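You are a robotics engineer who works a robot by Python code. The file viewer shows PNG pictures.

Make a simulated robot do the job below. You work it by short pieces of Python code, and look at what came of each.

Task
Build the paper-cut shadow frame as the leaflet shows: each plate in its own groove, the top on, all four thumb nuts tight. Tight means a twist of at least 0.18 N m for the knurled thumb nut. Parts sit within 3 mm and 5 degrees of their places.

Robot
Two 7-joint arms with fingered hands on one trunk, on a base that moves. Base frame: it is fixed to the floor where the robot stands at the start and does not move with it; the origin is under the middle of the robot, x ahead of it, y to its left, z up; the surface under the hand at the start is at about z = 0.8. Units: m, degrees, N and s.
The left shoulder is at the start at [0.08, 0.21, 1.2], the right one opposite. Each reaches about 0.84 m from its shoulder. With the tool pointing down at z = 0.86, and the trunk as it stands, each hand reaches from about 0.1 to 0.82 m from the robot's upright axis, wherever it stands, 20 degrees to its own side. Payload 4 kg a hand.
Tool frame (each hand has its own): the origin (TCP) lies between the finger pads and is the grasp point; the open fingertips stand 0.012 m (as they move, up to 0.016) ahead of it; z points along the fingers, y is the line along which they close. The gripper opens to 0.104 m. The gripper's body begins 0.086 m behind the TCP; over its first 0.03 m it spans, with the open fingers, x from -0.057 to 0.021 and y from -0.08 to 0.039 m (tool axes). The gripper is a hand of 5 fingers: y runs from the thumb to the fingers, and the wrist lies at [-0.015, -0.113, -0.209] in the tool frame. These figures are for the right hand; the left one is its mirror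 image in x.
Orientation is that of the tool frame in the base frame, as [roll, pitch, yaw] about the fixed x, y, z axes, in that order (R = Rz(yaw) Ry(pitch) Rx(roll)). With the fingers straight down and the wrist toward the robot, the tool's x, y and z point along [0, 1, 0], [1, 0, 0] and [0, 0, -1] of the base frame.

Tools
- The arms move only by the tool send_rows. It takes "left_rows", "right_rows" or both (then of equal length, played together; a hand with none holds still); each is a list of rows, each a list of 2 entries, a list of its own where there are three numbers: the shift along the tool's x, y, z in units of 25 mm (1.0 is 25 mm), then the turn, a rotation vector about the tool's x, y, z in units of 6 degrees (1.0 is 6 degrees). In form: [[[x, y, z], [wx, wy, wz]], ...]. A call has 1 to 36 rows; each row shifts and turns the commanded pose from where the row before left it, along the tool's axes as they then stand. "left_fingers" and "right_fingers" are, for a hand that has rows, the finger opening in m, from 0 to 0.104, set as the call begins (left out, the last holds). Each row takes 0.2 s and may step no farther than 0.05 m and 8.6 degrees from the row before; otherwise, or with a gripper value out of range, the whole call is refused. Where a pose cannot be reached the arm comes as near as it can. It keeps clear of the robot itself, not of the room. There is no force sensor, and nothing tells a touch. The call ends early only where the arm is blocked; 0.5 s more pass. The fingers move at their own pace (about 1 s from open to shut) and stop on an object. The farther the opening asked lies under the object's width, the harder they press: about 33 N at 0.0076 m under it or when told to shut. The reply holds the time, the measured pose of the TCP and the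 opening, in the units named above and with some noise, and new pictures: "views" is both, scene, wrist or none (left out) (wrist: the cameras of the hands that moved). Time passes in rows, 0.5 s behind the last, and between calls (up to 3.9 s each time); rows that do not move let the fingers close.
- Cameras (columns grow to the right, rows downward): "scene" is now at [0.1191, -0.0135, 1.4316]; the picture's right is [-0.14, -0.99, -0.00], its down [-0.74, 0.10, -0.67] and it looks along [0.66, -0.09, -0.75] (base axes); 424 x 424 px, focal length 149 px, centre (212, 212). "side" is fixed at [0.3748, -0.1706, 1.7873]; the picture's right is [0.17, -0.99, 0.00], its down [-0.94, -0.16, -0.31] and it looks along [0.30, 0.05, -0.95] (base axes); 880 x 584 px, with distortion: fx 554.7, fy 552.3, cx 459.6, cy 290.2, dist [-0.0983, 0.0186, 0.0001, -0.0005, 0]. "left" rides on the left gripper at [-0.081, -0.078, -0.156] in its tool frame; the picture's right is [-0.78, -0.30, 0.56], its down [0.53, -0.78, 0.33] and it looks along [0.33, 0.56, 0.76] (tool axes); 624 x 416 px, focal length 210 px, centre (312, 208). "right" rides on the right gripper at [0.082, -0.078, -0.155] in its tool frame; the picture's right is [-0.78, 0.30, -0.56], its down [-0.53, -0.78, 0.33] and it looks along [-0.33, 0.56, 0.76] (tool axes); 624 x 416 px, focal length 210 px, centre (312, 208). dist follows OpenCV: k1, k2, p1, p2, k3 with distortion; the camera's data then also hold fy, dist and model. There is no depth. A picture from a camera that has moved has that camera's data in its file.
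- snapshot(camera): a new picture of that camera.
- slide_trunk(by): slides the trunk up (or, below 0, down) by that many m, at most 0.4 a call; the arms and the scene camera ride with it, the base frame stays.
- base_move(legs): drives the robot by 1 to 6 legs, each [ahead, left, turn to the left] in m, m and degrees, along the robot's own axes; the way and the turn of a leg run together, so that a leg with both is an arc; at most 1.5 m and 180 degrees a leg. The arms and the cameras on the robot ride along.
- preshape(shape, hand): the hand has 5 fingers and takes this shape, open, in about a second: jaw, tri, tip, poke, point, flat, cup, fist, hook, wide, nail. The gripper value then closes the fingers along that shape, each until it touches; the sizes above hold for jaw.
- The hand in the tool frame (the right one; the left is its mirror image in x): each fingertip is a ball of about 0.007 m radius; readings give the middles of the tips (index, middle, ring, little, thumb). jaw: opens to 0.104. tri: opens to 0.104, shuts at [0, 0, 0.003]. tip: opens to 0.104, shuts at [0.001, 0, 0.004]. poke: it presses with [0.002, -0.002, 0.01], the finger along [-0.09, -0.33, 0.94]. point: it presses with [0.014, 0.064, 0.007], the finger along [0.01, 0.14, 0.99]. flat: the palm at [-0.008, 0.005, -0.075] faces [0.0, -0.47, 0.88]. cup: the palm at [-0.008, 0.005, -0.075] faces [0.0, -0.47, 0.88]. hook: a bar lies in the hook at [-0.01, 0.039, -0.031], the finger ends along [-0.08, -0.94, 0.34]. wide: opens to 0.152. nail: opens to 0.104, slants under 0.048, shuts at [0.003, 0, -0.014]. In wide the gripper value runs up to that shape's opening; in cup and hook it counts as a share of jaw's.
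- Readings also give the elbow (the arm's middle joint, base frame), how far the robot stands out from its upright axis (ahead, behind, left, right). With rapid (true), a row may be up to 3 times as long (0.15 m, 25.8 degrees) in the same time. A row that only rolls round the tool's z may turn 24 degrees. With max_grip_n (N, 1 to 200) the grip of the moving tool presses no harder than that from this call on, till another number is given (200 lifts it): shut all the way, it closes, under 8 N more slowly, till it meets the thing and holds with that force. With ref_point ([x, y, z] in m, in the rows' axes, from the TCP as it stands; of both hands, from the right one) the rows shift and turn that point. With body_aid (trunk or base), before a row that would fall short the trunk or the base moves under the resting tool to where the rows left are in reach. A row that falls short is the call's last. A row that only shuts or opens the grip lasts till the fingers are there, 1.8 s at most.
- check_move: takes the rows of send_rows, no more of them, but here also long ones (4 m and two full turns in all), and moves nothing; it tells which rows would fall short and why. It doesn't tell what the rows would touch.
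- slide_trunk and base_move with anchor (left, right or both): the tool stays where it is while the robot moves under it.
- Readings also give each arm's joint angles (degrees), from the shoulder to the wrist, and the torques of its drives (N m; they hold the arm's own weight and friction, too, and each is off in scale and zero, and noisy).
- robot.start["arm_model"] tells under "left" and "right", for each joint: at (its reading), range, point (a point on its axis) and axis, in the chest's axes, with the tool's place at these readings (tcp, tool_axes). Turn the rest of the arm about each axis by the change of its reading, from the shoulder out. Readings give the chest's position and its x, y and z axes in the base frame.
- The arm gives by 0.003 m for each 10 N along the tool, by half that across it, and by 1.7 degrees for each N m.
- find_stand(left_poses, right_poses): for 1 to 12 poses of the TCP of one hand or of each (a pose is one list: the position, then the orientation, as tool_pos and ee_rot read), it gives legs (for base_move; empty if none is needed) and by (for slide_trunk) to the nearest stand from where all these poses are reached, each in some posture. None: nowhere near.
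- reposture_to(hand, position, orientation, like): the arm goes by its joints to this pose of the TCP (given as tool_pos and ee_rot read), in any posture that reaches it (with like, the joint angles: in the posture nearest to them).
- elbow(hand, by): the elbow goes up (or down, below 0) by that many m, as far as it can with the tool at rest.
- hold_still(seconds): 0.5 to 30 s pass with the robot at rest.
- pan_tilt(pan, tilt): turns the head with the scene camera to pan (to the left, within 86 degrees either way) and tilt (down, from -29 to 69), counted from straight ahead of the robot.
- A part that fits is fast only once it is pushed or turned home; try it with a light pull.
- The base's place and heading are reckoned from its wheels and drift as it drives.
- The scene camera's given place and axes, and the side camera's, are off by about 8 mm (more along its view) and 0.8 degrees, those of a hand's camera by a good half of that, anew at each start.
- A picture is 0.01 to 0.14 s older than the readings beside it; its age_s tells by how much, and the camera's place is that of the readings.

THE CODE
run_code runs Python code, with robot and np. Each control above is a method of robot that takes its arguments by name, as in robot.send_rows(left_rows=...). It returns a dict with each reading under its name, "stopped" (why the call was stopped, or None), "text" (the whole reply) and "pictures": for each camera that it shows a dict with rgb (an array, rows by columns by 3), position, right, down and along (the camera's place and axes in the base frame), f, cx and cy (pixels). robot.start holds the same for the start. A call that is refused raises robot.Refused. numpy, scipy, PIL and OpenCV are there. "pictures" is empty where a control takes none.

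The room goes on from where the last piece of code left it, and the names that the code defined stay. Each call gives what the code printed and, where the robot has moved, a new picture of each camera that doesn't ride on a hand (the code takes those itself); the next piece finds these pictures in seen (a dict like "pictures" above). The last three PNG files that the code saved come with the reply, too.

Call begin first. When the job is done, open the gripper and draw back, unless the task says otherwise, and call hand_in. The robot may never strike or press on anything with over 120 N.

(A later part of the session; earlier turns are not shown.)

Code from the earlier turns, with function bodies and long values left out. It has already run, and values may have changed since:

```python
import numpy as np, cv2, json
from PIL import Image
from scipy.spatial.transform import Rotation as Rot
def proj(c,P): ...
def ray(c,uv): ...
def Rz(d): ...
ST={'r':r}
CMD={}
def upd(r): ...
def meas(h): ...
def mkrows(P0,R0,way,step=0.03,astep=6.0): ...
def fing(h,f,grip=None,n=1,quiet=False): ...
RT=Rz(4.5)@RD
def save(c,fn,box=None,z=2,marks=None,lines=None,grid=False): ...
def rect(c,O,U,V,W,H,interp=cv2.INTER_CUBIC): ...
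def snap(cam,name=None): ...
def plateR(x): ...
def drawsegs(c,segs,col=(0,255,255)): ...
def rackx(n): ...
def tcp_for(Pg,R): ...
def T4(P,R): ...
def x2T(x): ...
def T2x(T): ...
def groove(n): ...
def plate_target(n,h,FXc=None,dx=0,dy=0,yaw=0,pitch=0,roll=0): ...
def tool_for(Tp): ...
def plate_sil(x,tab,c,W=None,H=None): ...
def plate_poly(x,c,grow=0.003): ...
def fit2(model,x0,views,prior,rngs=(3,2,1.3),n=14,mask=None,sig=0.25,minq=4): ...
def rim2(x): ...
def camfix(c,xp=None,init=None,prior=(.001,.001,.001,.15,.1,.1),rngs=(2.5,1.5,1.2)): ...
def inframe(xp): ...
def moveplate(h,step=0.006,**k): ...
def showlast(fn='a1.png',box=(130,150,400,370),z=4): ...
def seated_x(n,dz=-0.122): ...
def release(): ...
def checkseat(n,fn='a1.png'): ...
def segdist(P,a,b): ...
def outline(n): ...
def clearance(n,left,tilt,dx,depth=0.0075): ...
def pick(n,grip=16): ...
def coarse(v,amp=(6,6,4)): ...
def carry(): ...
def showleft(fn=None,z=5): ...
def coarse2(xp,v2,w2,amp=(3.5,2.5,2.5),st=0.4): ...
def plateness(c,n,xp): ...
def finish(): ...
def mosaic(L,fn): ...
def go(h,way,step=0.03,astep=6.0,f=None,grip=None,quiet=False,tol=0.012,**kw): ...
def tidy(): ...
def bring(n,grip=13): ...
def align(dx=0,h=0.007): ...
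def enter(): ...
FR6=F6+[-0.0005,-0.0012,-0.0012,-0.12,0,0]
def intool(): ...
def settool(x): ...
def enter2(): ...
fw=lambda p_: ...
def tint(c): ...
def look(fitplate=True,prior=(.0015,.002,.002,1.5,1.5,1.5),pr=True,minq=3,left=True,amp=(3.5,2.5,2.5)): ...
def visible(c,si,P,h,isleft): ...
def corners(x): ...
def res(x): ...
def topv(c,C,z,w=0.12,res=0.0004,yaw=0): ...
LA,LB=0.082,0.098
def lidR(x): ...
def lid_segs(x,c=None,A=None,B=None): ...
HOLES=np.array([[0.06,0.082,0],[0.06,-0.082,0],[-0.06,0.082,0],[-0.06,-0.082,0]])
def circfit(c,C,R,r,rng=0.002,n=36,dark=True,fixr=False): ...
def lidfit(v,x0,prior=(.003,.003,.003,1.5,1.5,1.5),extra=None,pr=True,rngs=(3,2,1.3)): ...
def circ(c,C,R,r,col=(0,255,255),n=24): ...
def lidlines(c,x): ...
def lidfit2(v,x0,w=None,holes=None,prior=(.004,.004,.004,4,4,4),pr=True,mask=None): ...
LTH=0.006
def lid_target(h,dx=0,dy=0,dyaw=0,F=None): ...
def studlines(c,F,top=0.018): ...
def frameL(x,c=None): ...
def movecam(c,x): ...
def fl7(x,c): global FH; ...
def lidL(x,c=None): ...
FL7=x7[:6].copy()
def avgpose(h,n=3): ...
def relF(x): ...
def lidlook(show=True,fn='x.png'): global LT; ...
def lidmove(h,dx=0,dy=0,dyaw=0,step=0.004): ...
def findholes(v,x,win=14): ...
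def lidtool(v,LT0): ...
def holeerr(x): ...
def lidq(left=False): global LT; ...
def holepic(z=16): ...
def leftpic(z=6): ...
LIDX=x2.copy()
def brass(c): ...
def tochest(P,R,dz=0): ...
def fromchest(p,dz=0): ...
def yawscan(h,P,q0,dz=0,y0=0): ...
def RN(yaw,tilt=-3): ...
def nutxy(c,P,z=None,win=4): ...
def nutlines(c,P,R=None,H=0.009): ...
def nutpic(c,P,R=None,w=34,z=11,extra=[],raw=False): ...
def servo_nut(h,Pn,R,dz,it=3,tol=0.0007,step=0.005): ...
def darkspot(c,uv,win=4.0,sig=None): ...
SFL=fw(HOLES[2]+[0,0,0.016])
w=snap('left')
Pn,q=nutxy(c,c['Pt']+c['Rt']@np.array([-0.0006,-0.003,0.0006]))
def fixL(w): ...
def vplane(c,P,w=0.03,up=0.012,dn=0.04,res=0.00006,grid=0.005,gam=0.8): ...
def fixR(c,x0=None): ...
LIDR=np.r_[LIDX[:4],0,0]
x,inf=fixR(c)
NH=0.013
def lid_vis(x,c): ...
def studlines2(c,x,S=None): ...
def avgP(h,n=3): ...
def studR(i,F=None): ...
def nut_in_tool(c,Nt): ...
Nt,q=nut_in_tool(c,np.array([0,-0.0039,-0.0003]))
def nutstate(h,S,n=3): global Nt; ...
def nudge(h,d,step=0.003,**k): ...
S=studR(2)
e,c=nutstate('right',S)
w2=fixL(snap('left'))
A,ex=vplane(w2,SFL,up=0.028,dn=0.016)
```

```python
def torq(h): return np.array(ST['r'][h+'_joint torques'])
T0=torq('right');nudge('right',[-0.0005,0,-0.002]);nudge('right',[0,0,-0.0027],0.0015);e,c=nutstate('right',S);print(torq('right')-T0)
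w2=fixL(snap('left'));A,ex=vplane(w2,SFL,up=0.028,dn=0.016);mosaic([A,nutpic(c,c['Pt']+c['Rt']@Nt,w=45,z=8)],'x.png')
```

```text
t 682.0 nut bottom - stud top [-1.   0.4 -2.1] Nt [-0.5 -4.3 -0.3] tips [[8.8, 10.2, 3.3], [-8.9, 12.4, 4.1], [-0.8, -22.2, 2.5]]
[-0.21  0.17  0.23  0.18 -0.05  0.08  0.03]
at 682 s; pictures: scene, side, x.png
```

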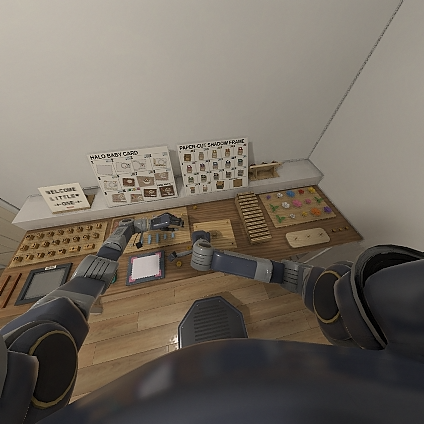

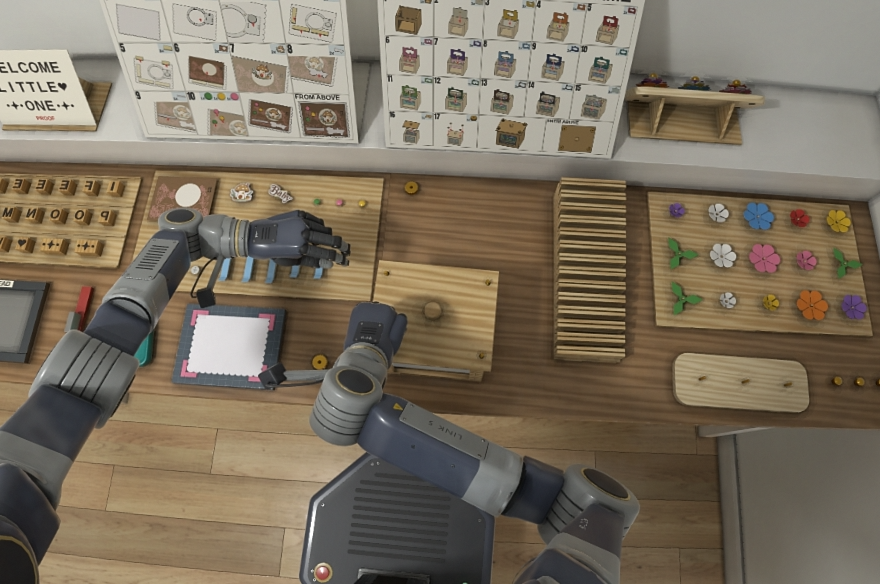

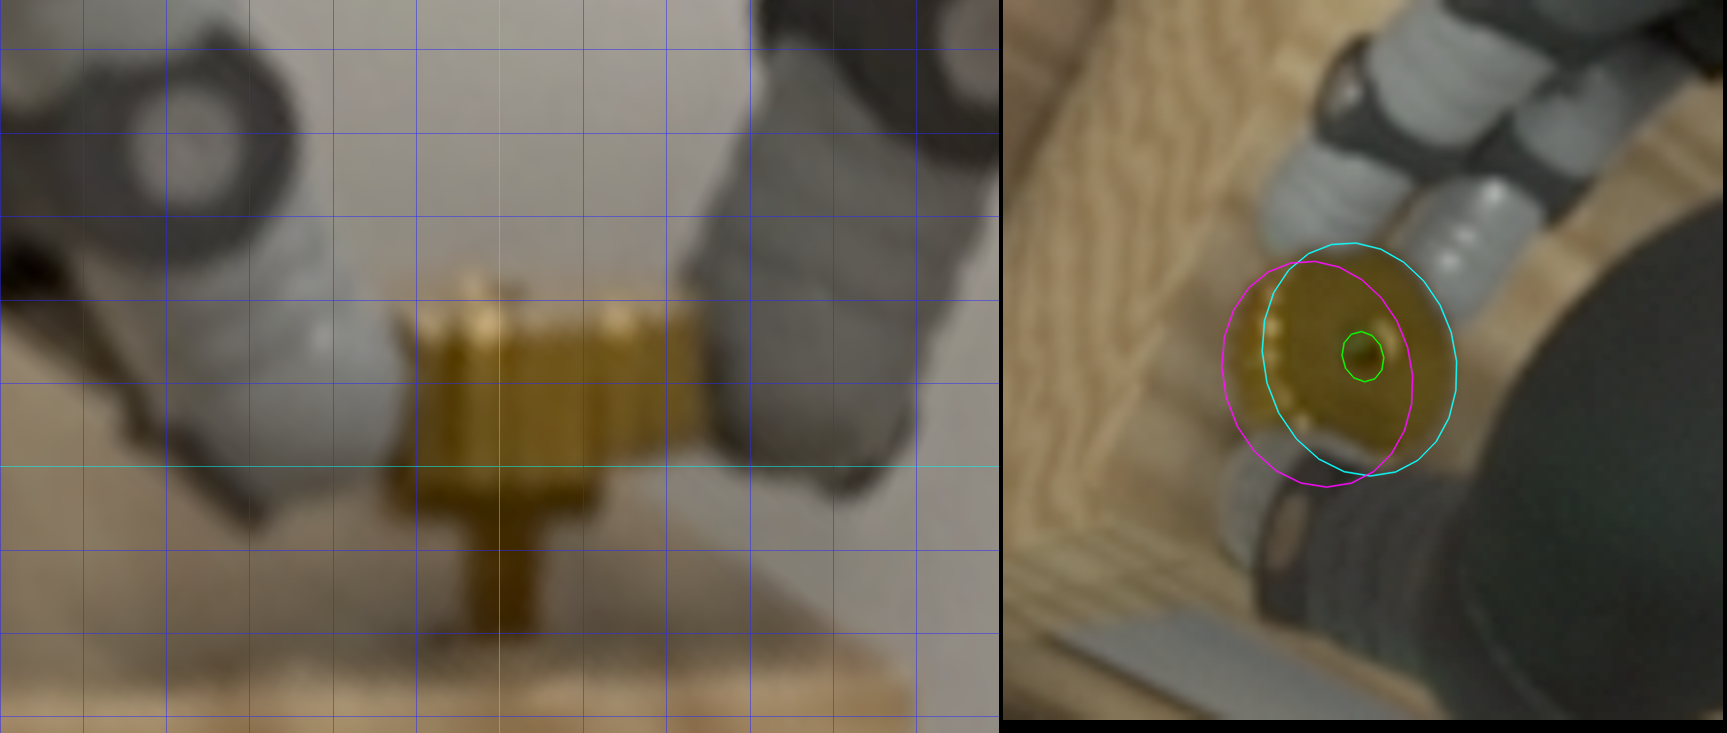

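```python
A=[]
for k in range(3):
    nudge('right',[0,0,-0.0014]);e,c=nutstate('right',S,n=2);print(torq('right')-T0)
    w2=fixL(snap('left'));A.append(vplane(w2,SFL,w=0.022,up=0.018,dn=0.014,res=0.00008)[0])
mosaic(A,'x.png')
```

```text
t 682.9 nut bottom - stud top [-0.1  0.4 -3.9] Nt [-0.4 -4.3 -0.3] tips [[8.8, 10.2, 3.3], [-8.9, 12.4, 4.1], [-0.8, -22.2, 2.5]]
[-0.01  0.19  0.21  0.14 -0.06 -0.03 -0.01]
t 684.1 nut bottom - stud top [-1.1 -0.7 -4.2] Nt [-0.8 -4.5 -0.3] tips [[8.8, 10.2, 3.3], [-8.9, 12.4, 4.1], [-0.8, -22.2, 2.5]]
[-0.06  0.15  0.38 -0.05 -0.11 -0.06  0.  ]
t 685.2 nut bottom - stud top [-0.6  0.5 -6.2] Nt [ 0.  -4.2 -0.3] tips [[7.8, 10.6, 4.3], [-8.9, 12.4, 4.1], [-0.8, -22.2, 2.5]]
[ 0.28  0.19  0.3   0.3  -0.25 -0.26 -0.04]
at 685 s; pictures: scene, side, x.png
```

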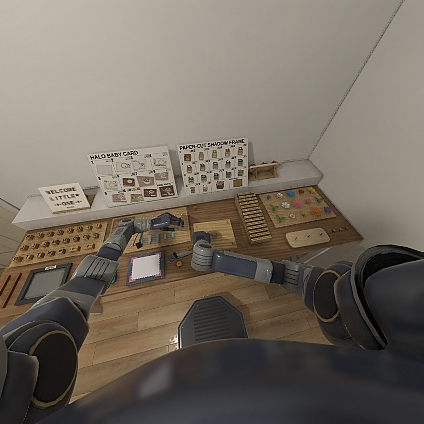

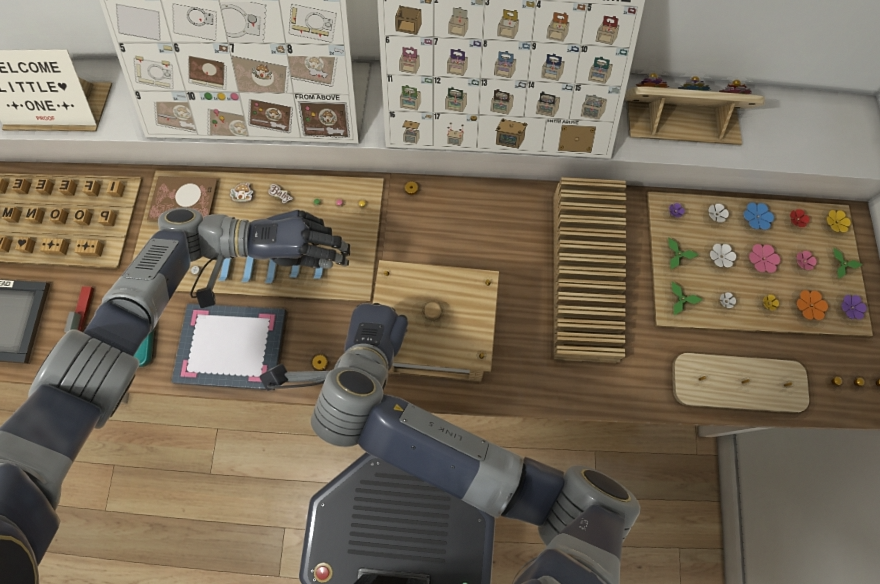

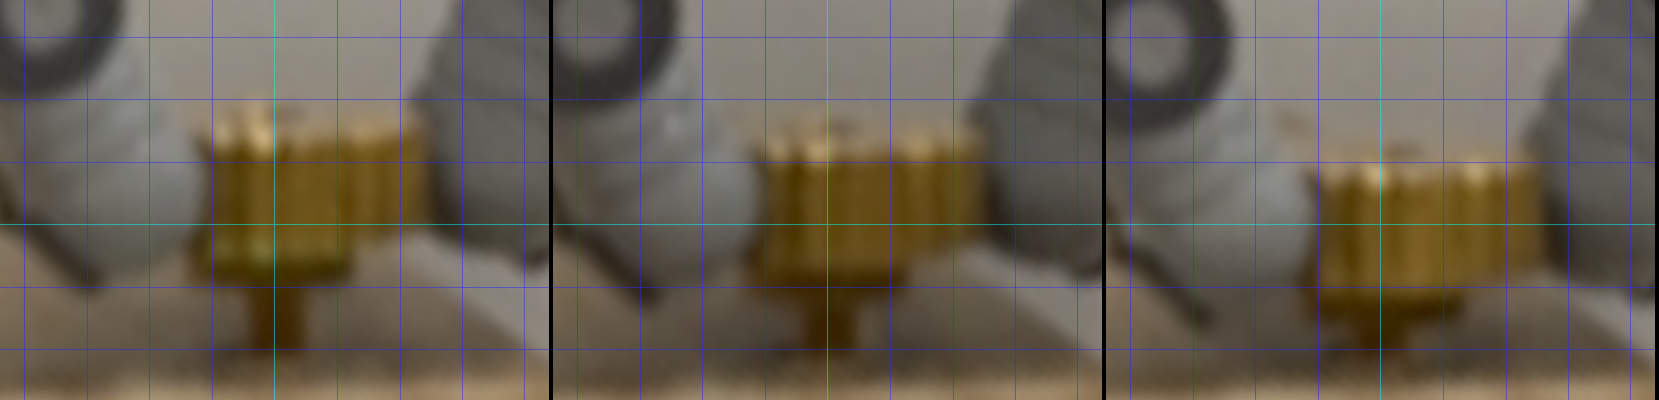

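```python
A=[];WL=w2
def sideL(w,ref=None):
    """left picture with the camera held where it was (the left arm stands still)"""
    ref=WL if ref is None else ref;d=dict(ref);d['rgb']=w['rgb'];d.pop('f32',None);return d
WL=fixL(snap('left'));A.append(vplane(WL,SFL,w=0.018,up=0.012,dn=0.014,res=0.00008)[0])
for k in range(3):
    nudge('right',[0,0,-0.0008]);e,c=nutstate('right',S,n=2);print(torq('right')-T0)
    A.append(vplane(sideL(snap('left')),SFL,w=0.018,up=0.012,dn=0.014,res=0.00008)[0])
mosaic(A,'x.png')
```

```text
t 686.2 nut bottom - stud top [-1.2 -0.2 -6.4] Nt [-0.5 -5.1 -0.3] tips [[7.8, 10.6, 4.3], [-8.9, 12.4, 4.1], [-0.8, -22.2, 2.5]]
[ 0.49  1.02  0.64 -0.64 -0.4  -0.27 -0.06]
t 687.0 nut bottom - stud top [-1.3 -0.3 -6.4] Nt [-0.6 -5.2 -0.3] tips [[7.8, 10.6, 4.3], [-8.9, 12.4, 4.1], [-0.9, -21.2, 2.9]]
[ 0.75  0.84  0.84 -0.66 -0.47 -0.3  -0.07]
t 687.8 nut bottom - stud top [-0.6  0.4 -6.8] Nt [-0.5 -4.8 -0.3] tips [[7.8, 10.6, 4.3], [-8.6, 11.0, 4.0], [-0.9, -21.2, 2.9]]
[ 0.88  1.13  0.9  -0.83 -0.46 -0.23 -0.08]
at 688 s; pictures: scene, side, x.png
```

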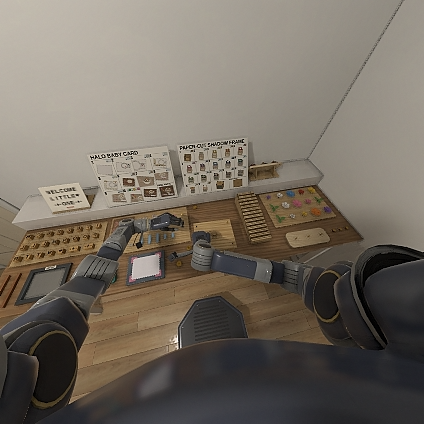

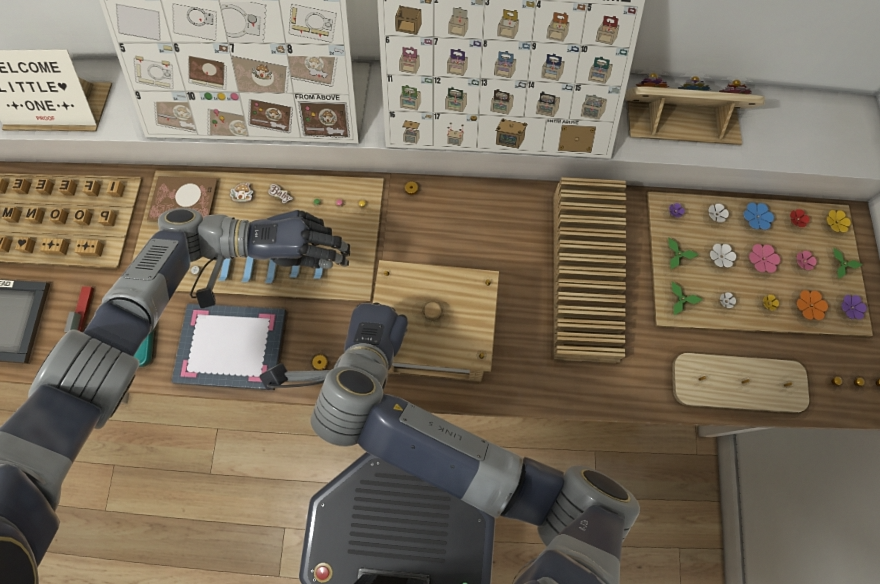

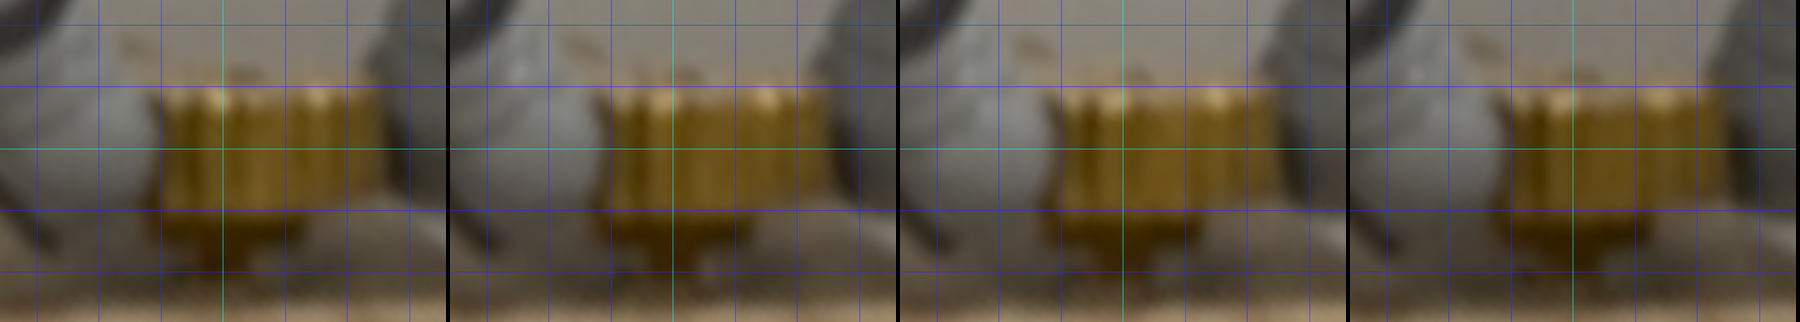

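```python
def spinrows(h,ang,axis_t,dz=0,astep=8.0,lin=None):
    """turn the commanded pose about the vertical through the tool point axis_t"""
    P,R=CMD[h];A=P+R@axis_t;n=int(np.ceil(abs(ang)/astep));way=[]
    for k in range(1,n+1):
        Rk=Rz(ang*k/n)@R;way.append((A-Rk@axis_t+[0,0,dz*k/n]+(0 if lin is None else np.array(lin)*k/n),Rk))
    return way
def spin(h,ang,axis_t,dz=0,astep=8.0,lin=None,**k):
    return go(h,spinrows(h,ang,axis_t,dz,astep,lin),astep=8.5,quiet=True,**k)
def yawof(R): return np.degrees(np.arctan2(R[1,1],R[0,1]))
Nt=np.array([0,-0.004,-0.0003])
for ang in (-45,110):
    rows,_,_=mkrows(*CMD['right'],spinrows('right',ang,Nt,astep=8),0.03,8.5);print(robot.check_move(right_rows=rows)['text'][:300])
nudge('right',[0,0,0.0012]);A=[]
for k in range(2):
    spin('right',-20,Nt,astep=5);P,R=meas('right');print(round(yawof(R),1),round(yawof(CMD['right'][1]),1),((P+R@Nt-S)*1000).round(1),(torq('right')-T0).round(2),ST['r']['right_joint angles'],ST['r']['right_fingertips'][0:2],ST['r']['right_fingertips'][4])
    A.append(vplane(sideL(snap('left')),SFL,w=0.03,up=0.02,dn=0.018,res=0.00008)[0])
mosaic(A,'x.png')
```

```text
every row is in reach
right fingertips at the last pose, as now bent (base frame): [[0.554, -0.02, 0.953], [0.544, -0.034, 0.953], [0.519, -0.034, 1.022], [0.51, -0.042, 1.026], [0.524, -0.006, 0.953]]
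every row is in reach
right fingertips at the last pose, as now bent (base frame): [[0.525, -0.007, 0.953], [0.54, 0.001, 0.953], [0.562, -0.009, 1.022], [0.574, -0.005, 1.027], [0.547, -0.033, 0.953]]
-15.5 -15.5 [-0.3  0.9  6.2] [ 0.06  1.82  0.22 -0.84 -0.06 -0.53  0.07] [12.4, 20.9, -81.2, 93.3, -18.4, -95.3, 86.5] [[0.0078, 0.0106, 0.0043], [-0.0088, 0.0115, 0.0034]] [-0.0015, -0.0226, 0.0034]
-35.6 -35.5 [0.2 1.2 6. ] [-0.2   4.69  0.44 -0.72 -0.34 -0.77  0.11] [-5.2, 25.3, -67.3, 85.0, -14.5, -108.1, 104.7] [[0.0092, 0.0106, 0.0043], [-0.0088, 0.0115, 0.0034]] [-0.001, -0.0211, 0.0028]
at 691 s; pictures: scene, side, x.png
```

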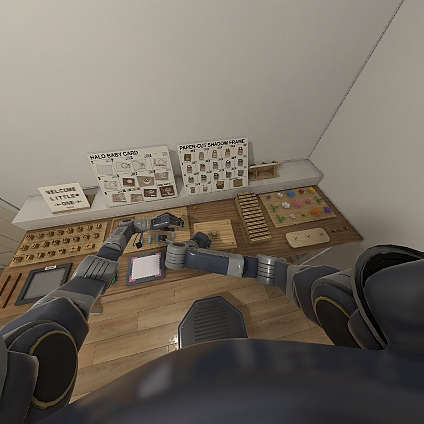

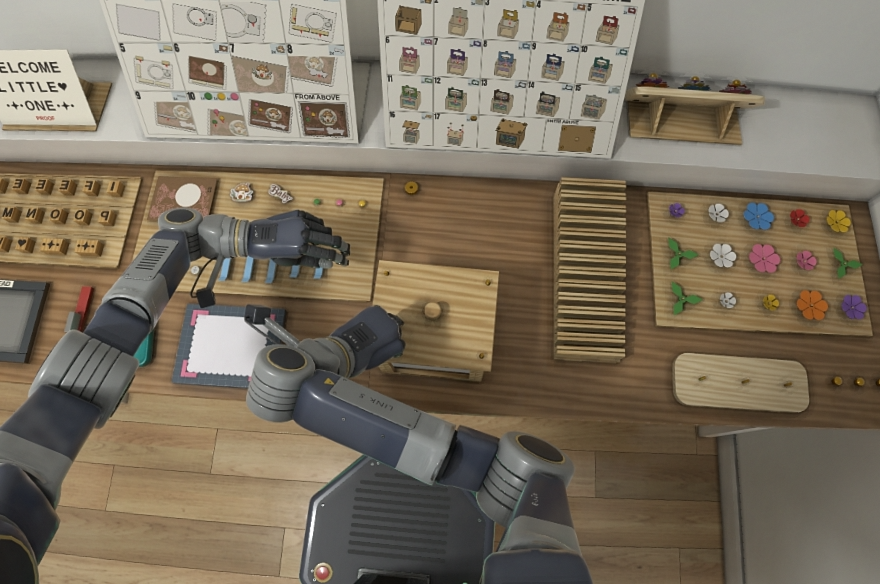

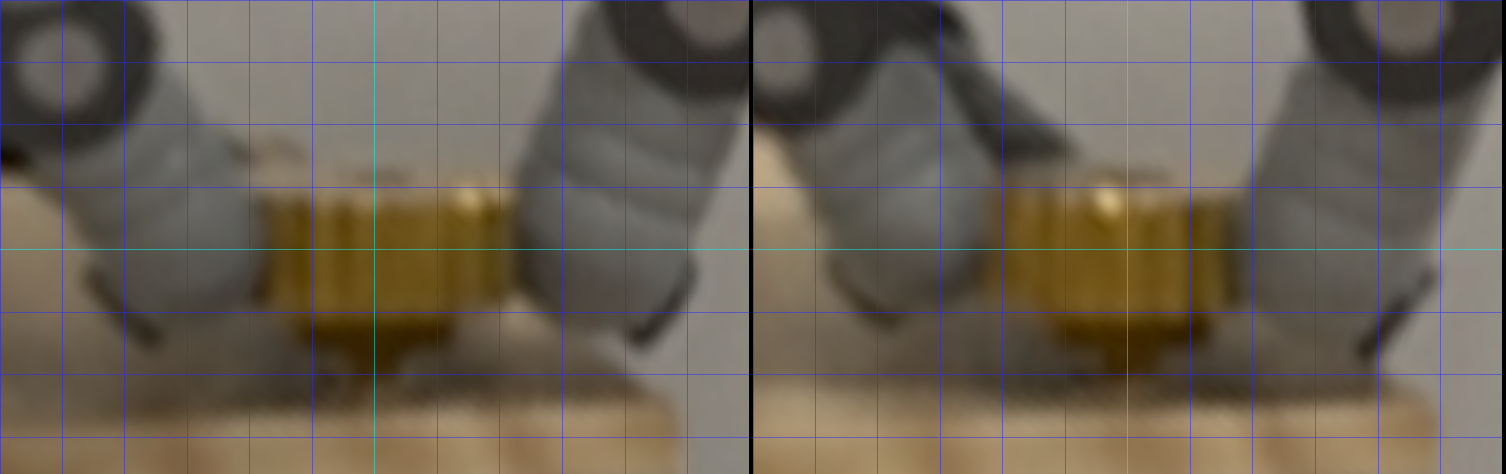

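```python
NtS=np.array([0,-0.003,0.0])
LOG=[]
def rstate(h,S,tag=''):
    P,R=meas(h);t=np.array(ST['r'][h+'_fingertips'])[[0,1,4]]*1000;e=(P+R@NtS-S)*1000
    LOG.append((tag,ST['r']['time'],yawof(R),yawof(CMD[h][1]),e,torq(h),np.array(ST['r'][h+'_joint angles']),t))
    print(tag,'yaw %.1f/%.1f'%(yawof(R),yawof(CMD[h][1])),'e',e.round(1),'w',ST['r'][h+'_gripper_width'],'tips',t[:,:2].round(1).tolist(),'q',np.round(ST['r'][h+'_joint angles']).astype(int).tolist(),'T',torq(h)[4:])
    return e/1000
def centre(h,S,dz,yaw=None,it=2,tol=0.0009,tilt=-2):
    for k in range(it):
        P,R=meas(h);Rd=RN(yawof(R) if yaw is None else yaw,tilt);d=S+[0,0,dz]-Rd@NtS-P
        if np.linalg.norm(d)<tol and np.degrees(Rot.from_matrix(Rd@R.T).magnitude())<0.8: break
        assert np.linalg.norm(d)<0.008
        Pc,Rc=CMD[h];go(h,[(Pc+d*(1 if np.linalg.norm(d)>0.002 else 0.75),Rd@R.T@Rc)],step=0.003,quiet=True)
fing('right',0.040,n=1,quiet=True);rstate('right',S,'open')
for k in range(3): spin('right',45,NtS,dz=0.0003);rstate('right',S,'back')
centre('right',S,0.0048);rstate('right',S,'centred')
c=snap('right');Pn=S+[0,0,0.006];Image.fromarray(nutpic(c,Pn,w=50,z=7)).save('a1.png')
A=[vplane(sideL(snap('left')),SFL,w=0.03,up=0.02,dn=0.018,res=0.00008)[0]];mosaic(A,'a2.png')
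```

```text
open yaw -35.6/-35.5 e [-0.4  0.6  6.3] w 0.039 tips [[8.9, 27.5], [-8.4, 27.5], [-0.3, -27.1]] q [-5, 25, -67, 85, -14, -108, 105] T [-0.8  -0.37  0.13]
back yaw 9.8/9.5 e [1.3 0.4 5.7] w 0.039 tips [[8.9, 27.5], [-8.4, 27.5], [-0.3, -27.1]] q [38, 22, -102, 100, -13, -77, 64] T [-0.72  0.31  0.12]
back yaw 54.8/54.5 e [ 1.  -0.   6.1] w 0.039 tips [[8.9, 27.5], [-8.4, 27.5], [-0.3, -27.1]] q [42, 50, -114, 101, 26, -44, 32] T [-0.28  0.66  0.1 ]
back yaw 99.4/99.5 e [0.9 1.2 6.3] w 0.039 tips [[8.9, 27.5], [-8.4, 27.5], [-0.3, -27.1]] q [29, 71, -120, 86, 105, -30, -53] T [0.32 0.29 0.19]
centred yaw 99.4/99.5 e [-1.1 -0.5  4.9] w 0.039 tips [[8.9, 27.5], [-8.4, 27.5], [-0.3, -27.1]] q [29, 70, -119, 86, 106, -30, -54] T [0.34 0.44 0.12]
at 699 s; pictures: scene, side, a1.png, a2.png
```

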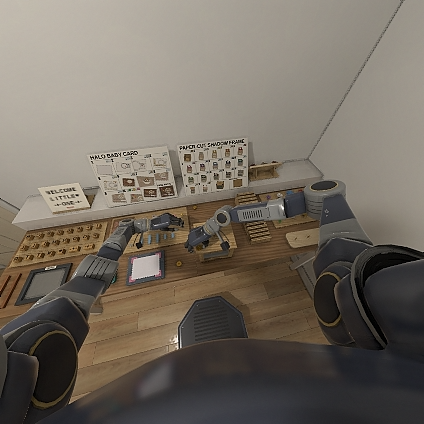

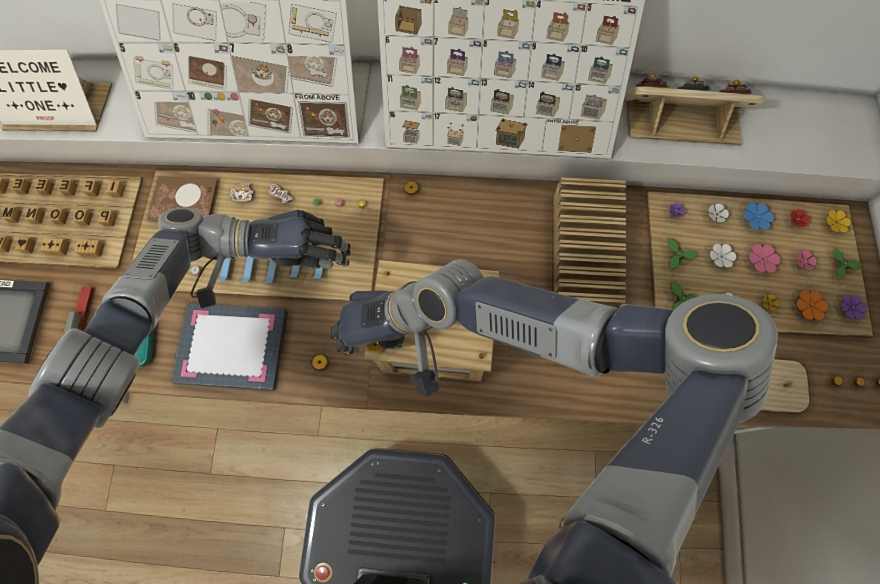

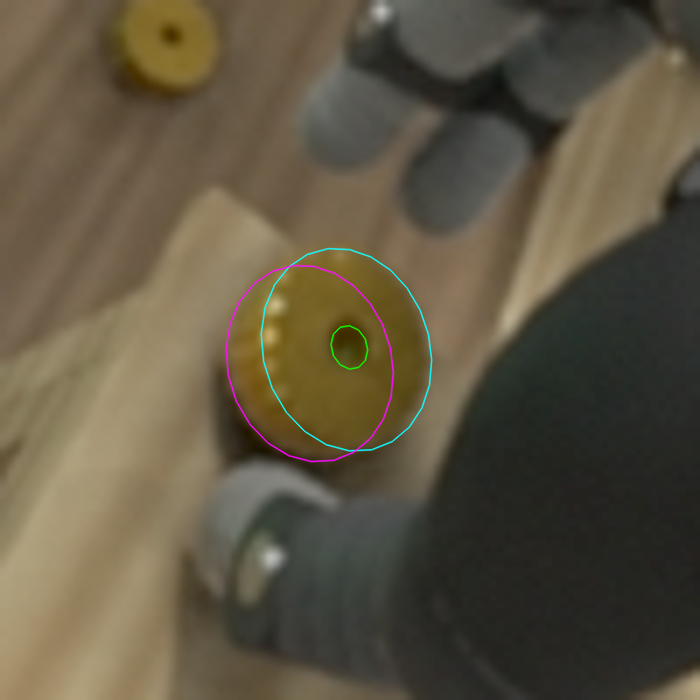

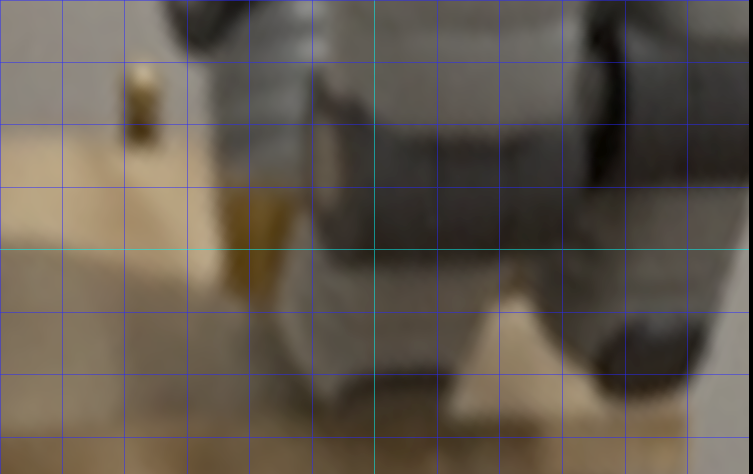

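```python
fing('right',0.0,grip=8,n=1,quiet=True);rstate('right',S,'grip')
for k in range(3): spin('right',-40,NtS,dz=-0.0001,astep=7);rstate('right',S,'turn')
w=snap('left');print('frame',(fixL(w)['Fseen']-WL['Fseen'])*[1000,1000,1000,1,1,1])
A=[vplane(sideL(w),SFL,w=0.03,up=0.02,dn=0.018,res=0.00008)[0]];mosaic(A,'a2.png')
```

```text
grip yaw 99.4/99.5 e [-1.2 -0.2  4.8] w 0.014 tips [[8.9, 11.3], [-8.8, 12.2], [0.1, -22.2]] q [29, 70, -119, 86, 106, -30, -54] T [0.18 0.3  0.17]
turn yaw 59.5/59.5 e [-0.9  0.2  4.8] w 0.0136 tips [[9.8, 9.7], [-8.8, 12.2], [-0.6, -21.6]] q [42, 53, -116, 100, 30, -39, 28] T [-0.11  0.6   0.12]
turn yaw 19.3/19.5 e [-1.4  0.5  4.8] w 0.0137 tips [[9.0, 10.0], [-8.8, 12.2], [0.4, -21.5]] q [45, 26, -109, 102, -8, -70, 58] T [-0.34  0.48  0.23]
turn yaw -20.4/-20.5 e [-0.   0.8  4.9] w 0.0132 tips [[8.8, 9.9], [-8.8, 12.2], [-0.8, -21.2]] q [6, 19, -74, 91, -22, -98, 89] T [-0.82  0.35  0.29]
frame [-0.2977 -0.0887 -0.0146  0.0044  0.0048 -0.0017]
at 705 s; pictures: scene, side, a2.png
```

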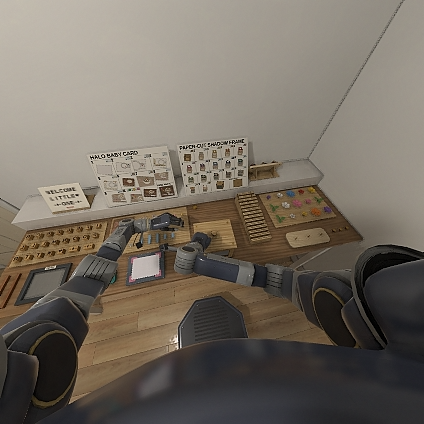

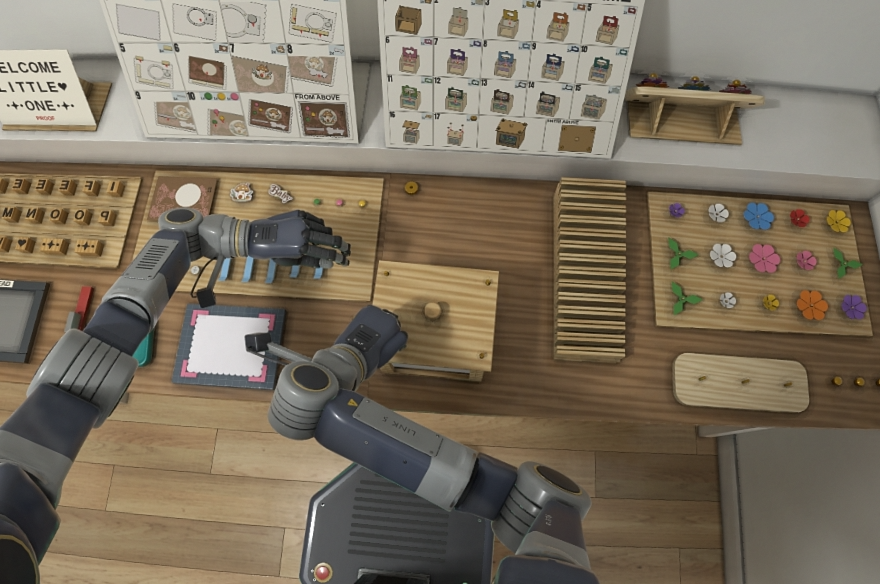

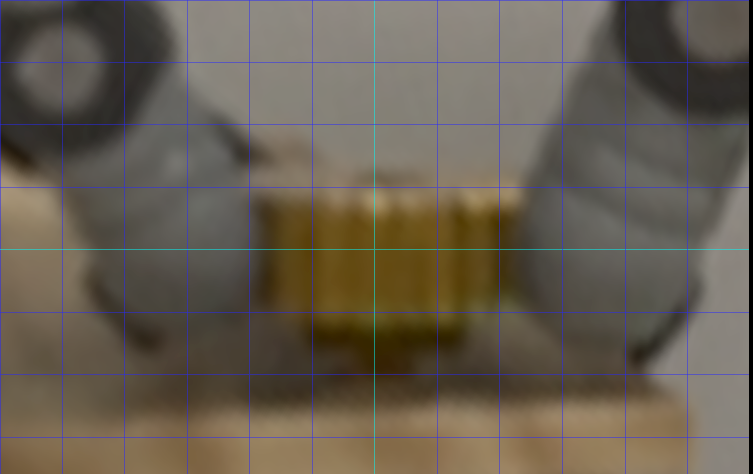

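```python
def nutprof(c,Sp,half=0.004):
    A,ex=vplane(c,Sp,w=half,up=0.012,dn=0.014,res=0.00005,grid=None,gam=1);A=A.astype(np.float32).mean(1);return A
def nutz(c,Sp):
    """height of the disc's near top edge and of its near lower edge in the side picture (mm over the stud's tip)"""
    A=nutprof(c,Sp);z=12-(np.arange(len(A))+.5)*0.05;b=gaussian_filter1d(A[:,2],6);g=gaussian_filter1d(A[:,:2].mean(1),6)
    db=np.gradient(b);dg=np.gradient(g);m1=(z>-1.5)&(z<7);m2=(z<-3)&(z>-11)
    return round(z[m1][db[m1].argmin()],2),round(z[m2][dg[m2].argmin()],2)
from scipy.ndimage import gaussian_filter1d
def stroke(h,S,y0,y1,dz,grip=8,obs='left',parts=2,verbose=True):
    """from an open hand at y1: swing back to y0, grip, turn to y1, open"""
    spin(h,y0-yawof(CMD[h][1]),NtS,dz=0.0008,astep=8.2);centre(h,S,dz+0.0004,yaw=y0)
    c=snap(h);Pn,q=nutxy(c,S+[0,0,dz+0.0006]);off=(Pn-S)[:2]*1000
    fing(h,0.0,grip=grip,n=1,quiet=True);Ts=[];lag=[]
    for k in range(parts):
        spin(h,(y1-y0)/parts,NtS,dz=-0.0008/parts,astep=7.6);P,R=meas(h);Ts.append(torq(h)[4:]);lag.append(round(yawof(R)-yawof(CMD[h][1]),2))
    t=np.array(ST['r'][h+'_fingertips'])[[0,1,4]]*1000;e=(P+R@NtS-S)*1000
    fing(h,0.040,n=1,quiet=True);To=torq(h)[4:];lo=round(yawof(meas(h)[1])-yawof(CMD[h][1]),2)
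    if verbose: print('t',ST['r']['time'],'seen off',off.round(1),'e',e.round(1),'lag',lag,lo,'T',np.round(Ts,2).tolist(),'open',To,'tips',t[:,:2].round(1).tolist())
    return off
fing('right',0.040,n=1,quiet=True);w=snap('left');print(nutz(sideL(w),SFL));A=[vplane(sideL(w),SFL,w=0.018,up=0.012,dn=0.014,res=0.0001)[0]]
for k in range(4):
    stroke('right',S,100,-20,0.0046);w=snap('left');print('   z',nutz(sideL(w),SFL),'frame',((fixL(w)['Fseen']-WL['Fseen'])*[1000,1000,1000,1,1,1]).round(2)[:4])
    A.append(vplane(sideL(w),SFL,w=0.018,up=0.012,dn=0.014,res=0.0001)[0])
mosaic(A,'x.png')
```

```text
(np.float64(3.22), np.float64(-5.98))
t 719.1 seen off [0.  1.1] e [-0.  -1.4  5.7] lag [np.float64(0.11), np.float64(-0.01)] 0.2 T [[0.09, 0.56, 0.19], [-0.59, 0.75, 0.28]] open [-0.88 -0.16  0.13] tips [[8.9, 11.5], [-8.1, 10.6], [0.2, -21.8]]
   z (np.float64(2.67), np.float64(-6.68)) frame [ 0.03  0.36 -0.62 -0.01]
t 730.7 seen off [-0.4  1.3] e [1.1 2.5 5.5] lag [np.float64(-0.1), np.float64(0.1)] 0.21 T [[-1.04, 0.63, 0.14], [-1.05, -0.31, 0.09]] open [-0.86 -0.15  0.14] tips [[10.2, 10.0], [-8.4, 12.7], [-0.8, -20.2]]
   z (np.float64(2.17), np.float64(-6.98)) frame [ 0.    0.73 -0.67 -0.01]
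t 742.5 seen off [-0.1  2.4] e [-0.3 -0.4  3.5] lag [np.float64(0.2), np.float64(-0.2)] 0.1 T [[-1.22, 0.41, 0.13], [-1.21, -0.39, 0.16]] open [-0.86 -0.1   0.11] tips [[9.1, 14.4], [-8.5, 12.7], [-0.1, -18.2]]
   z (np.float64(1.62), np.float64(-7.73)) frame [ 1.27  1.31 -0.33 -0.02]
t 754.8 seen off [1.6 2.7] e [-0.4  2.1  4.6] lag [np.float64(-0.11), np.float64(0.21)] 0.41 T [[-1.19, 0.03, 0.09], [-1.03, -1.23, 0.04]] open [-0.87 -0.13  0.13] tips [[8.8, 10.9], [-9.0, 12.5], [0.6, -20.3]]
   z (np.float64(1.42), np.float64(-7.88)) frame [ 0.54  0.42 -0.53 -0.02]
at 755 s; pictures: scene, side, x.png
```

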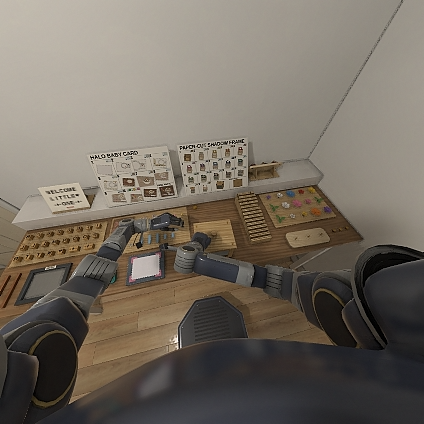

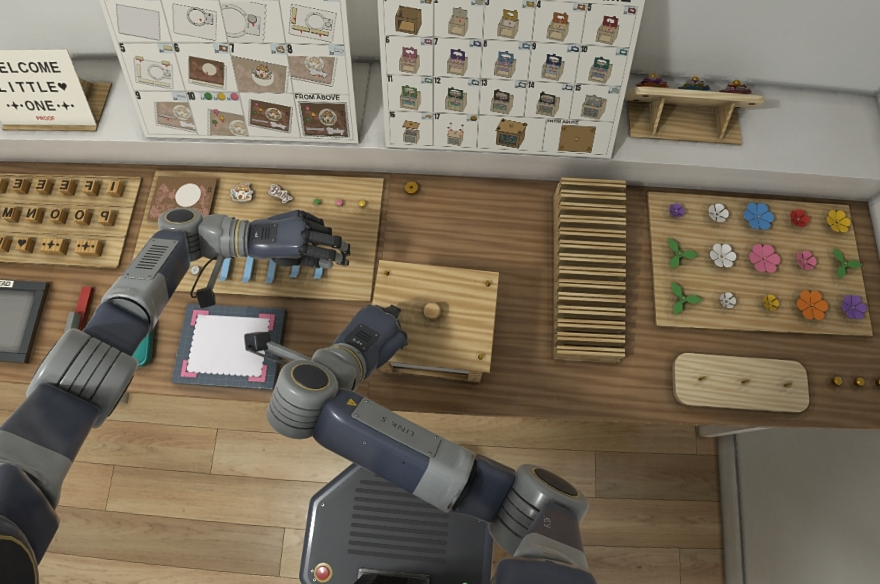

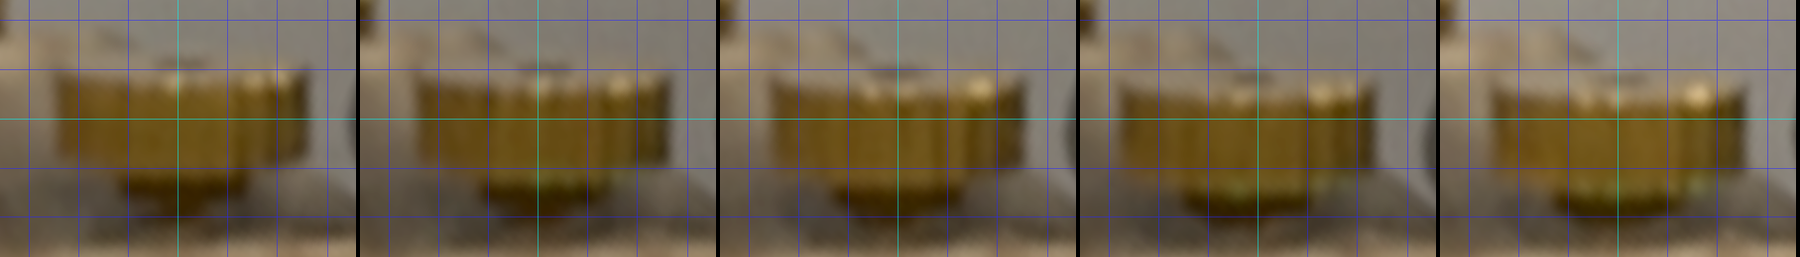

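```python
print(ST['r']['right_joint angles'])
nudge('right',[0,0,0.035],0.008);go('right',[((0.60,-0.095,1.01),RT)],quiet=True)
v=snap('right');x2,inf=lidfit2(v,np.r_[LIDX[:3],LIDX[3]-1,0,0],prior=(.004,.004,.001,2,.2,.2));print((x2-LIDX)*[1000,1000,1000,1,1,1])
w=snap('left');print(ST['r']['right_joint angles'])
mosaic([save(v,None,(110,110,440,416),z=3,lines=lidlines(v,x2)),vplane(sideL(w),SFL,w=0.025,up=0.015,dn=0.02,res=0.00006)[0]],'x.png')
```

```text
[4.5, 18.3, -71.8, 91.1, -22.2, -97.4, 88.2]
lid [ 0.6011 -0.0948  0.9436  3.088   0.0085 -0.046 ] 70 70 sd [0.07 0.09 0.21 0.06 0.16 0.16]
[-2.0356 -0.0129  1.0964 -0.7378  0.2783  0.1868]
[43.4, 16.4, -79.7, 107.3, -6.9, -80.8, 39.0]
at 758 s; pictures: scene, side, x.png
```

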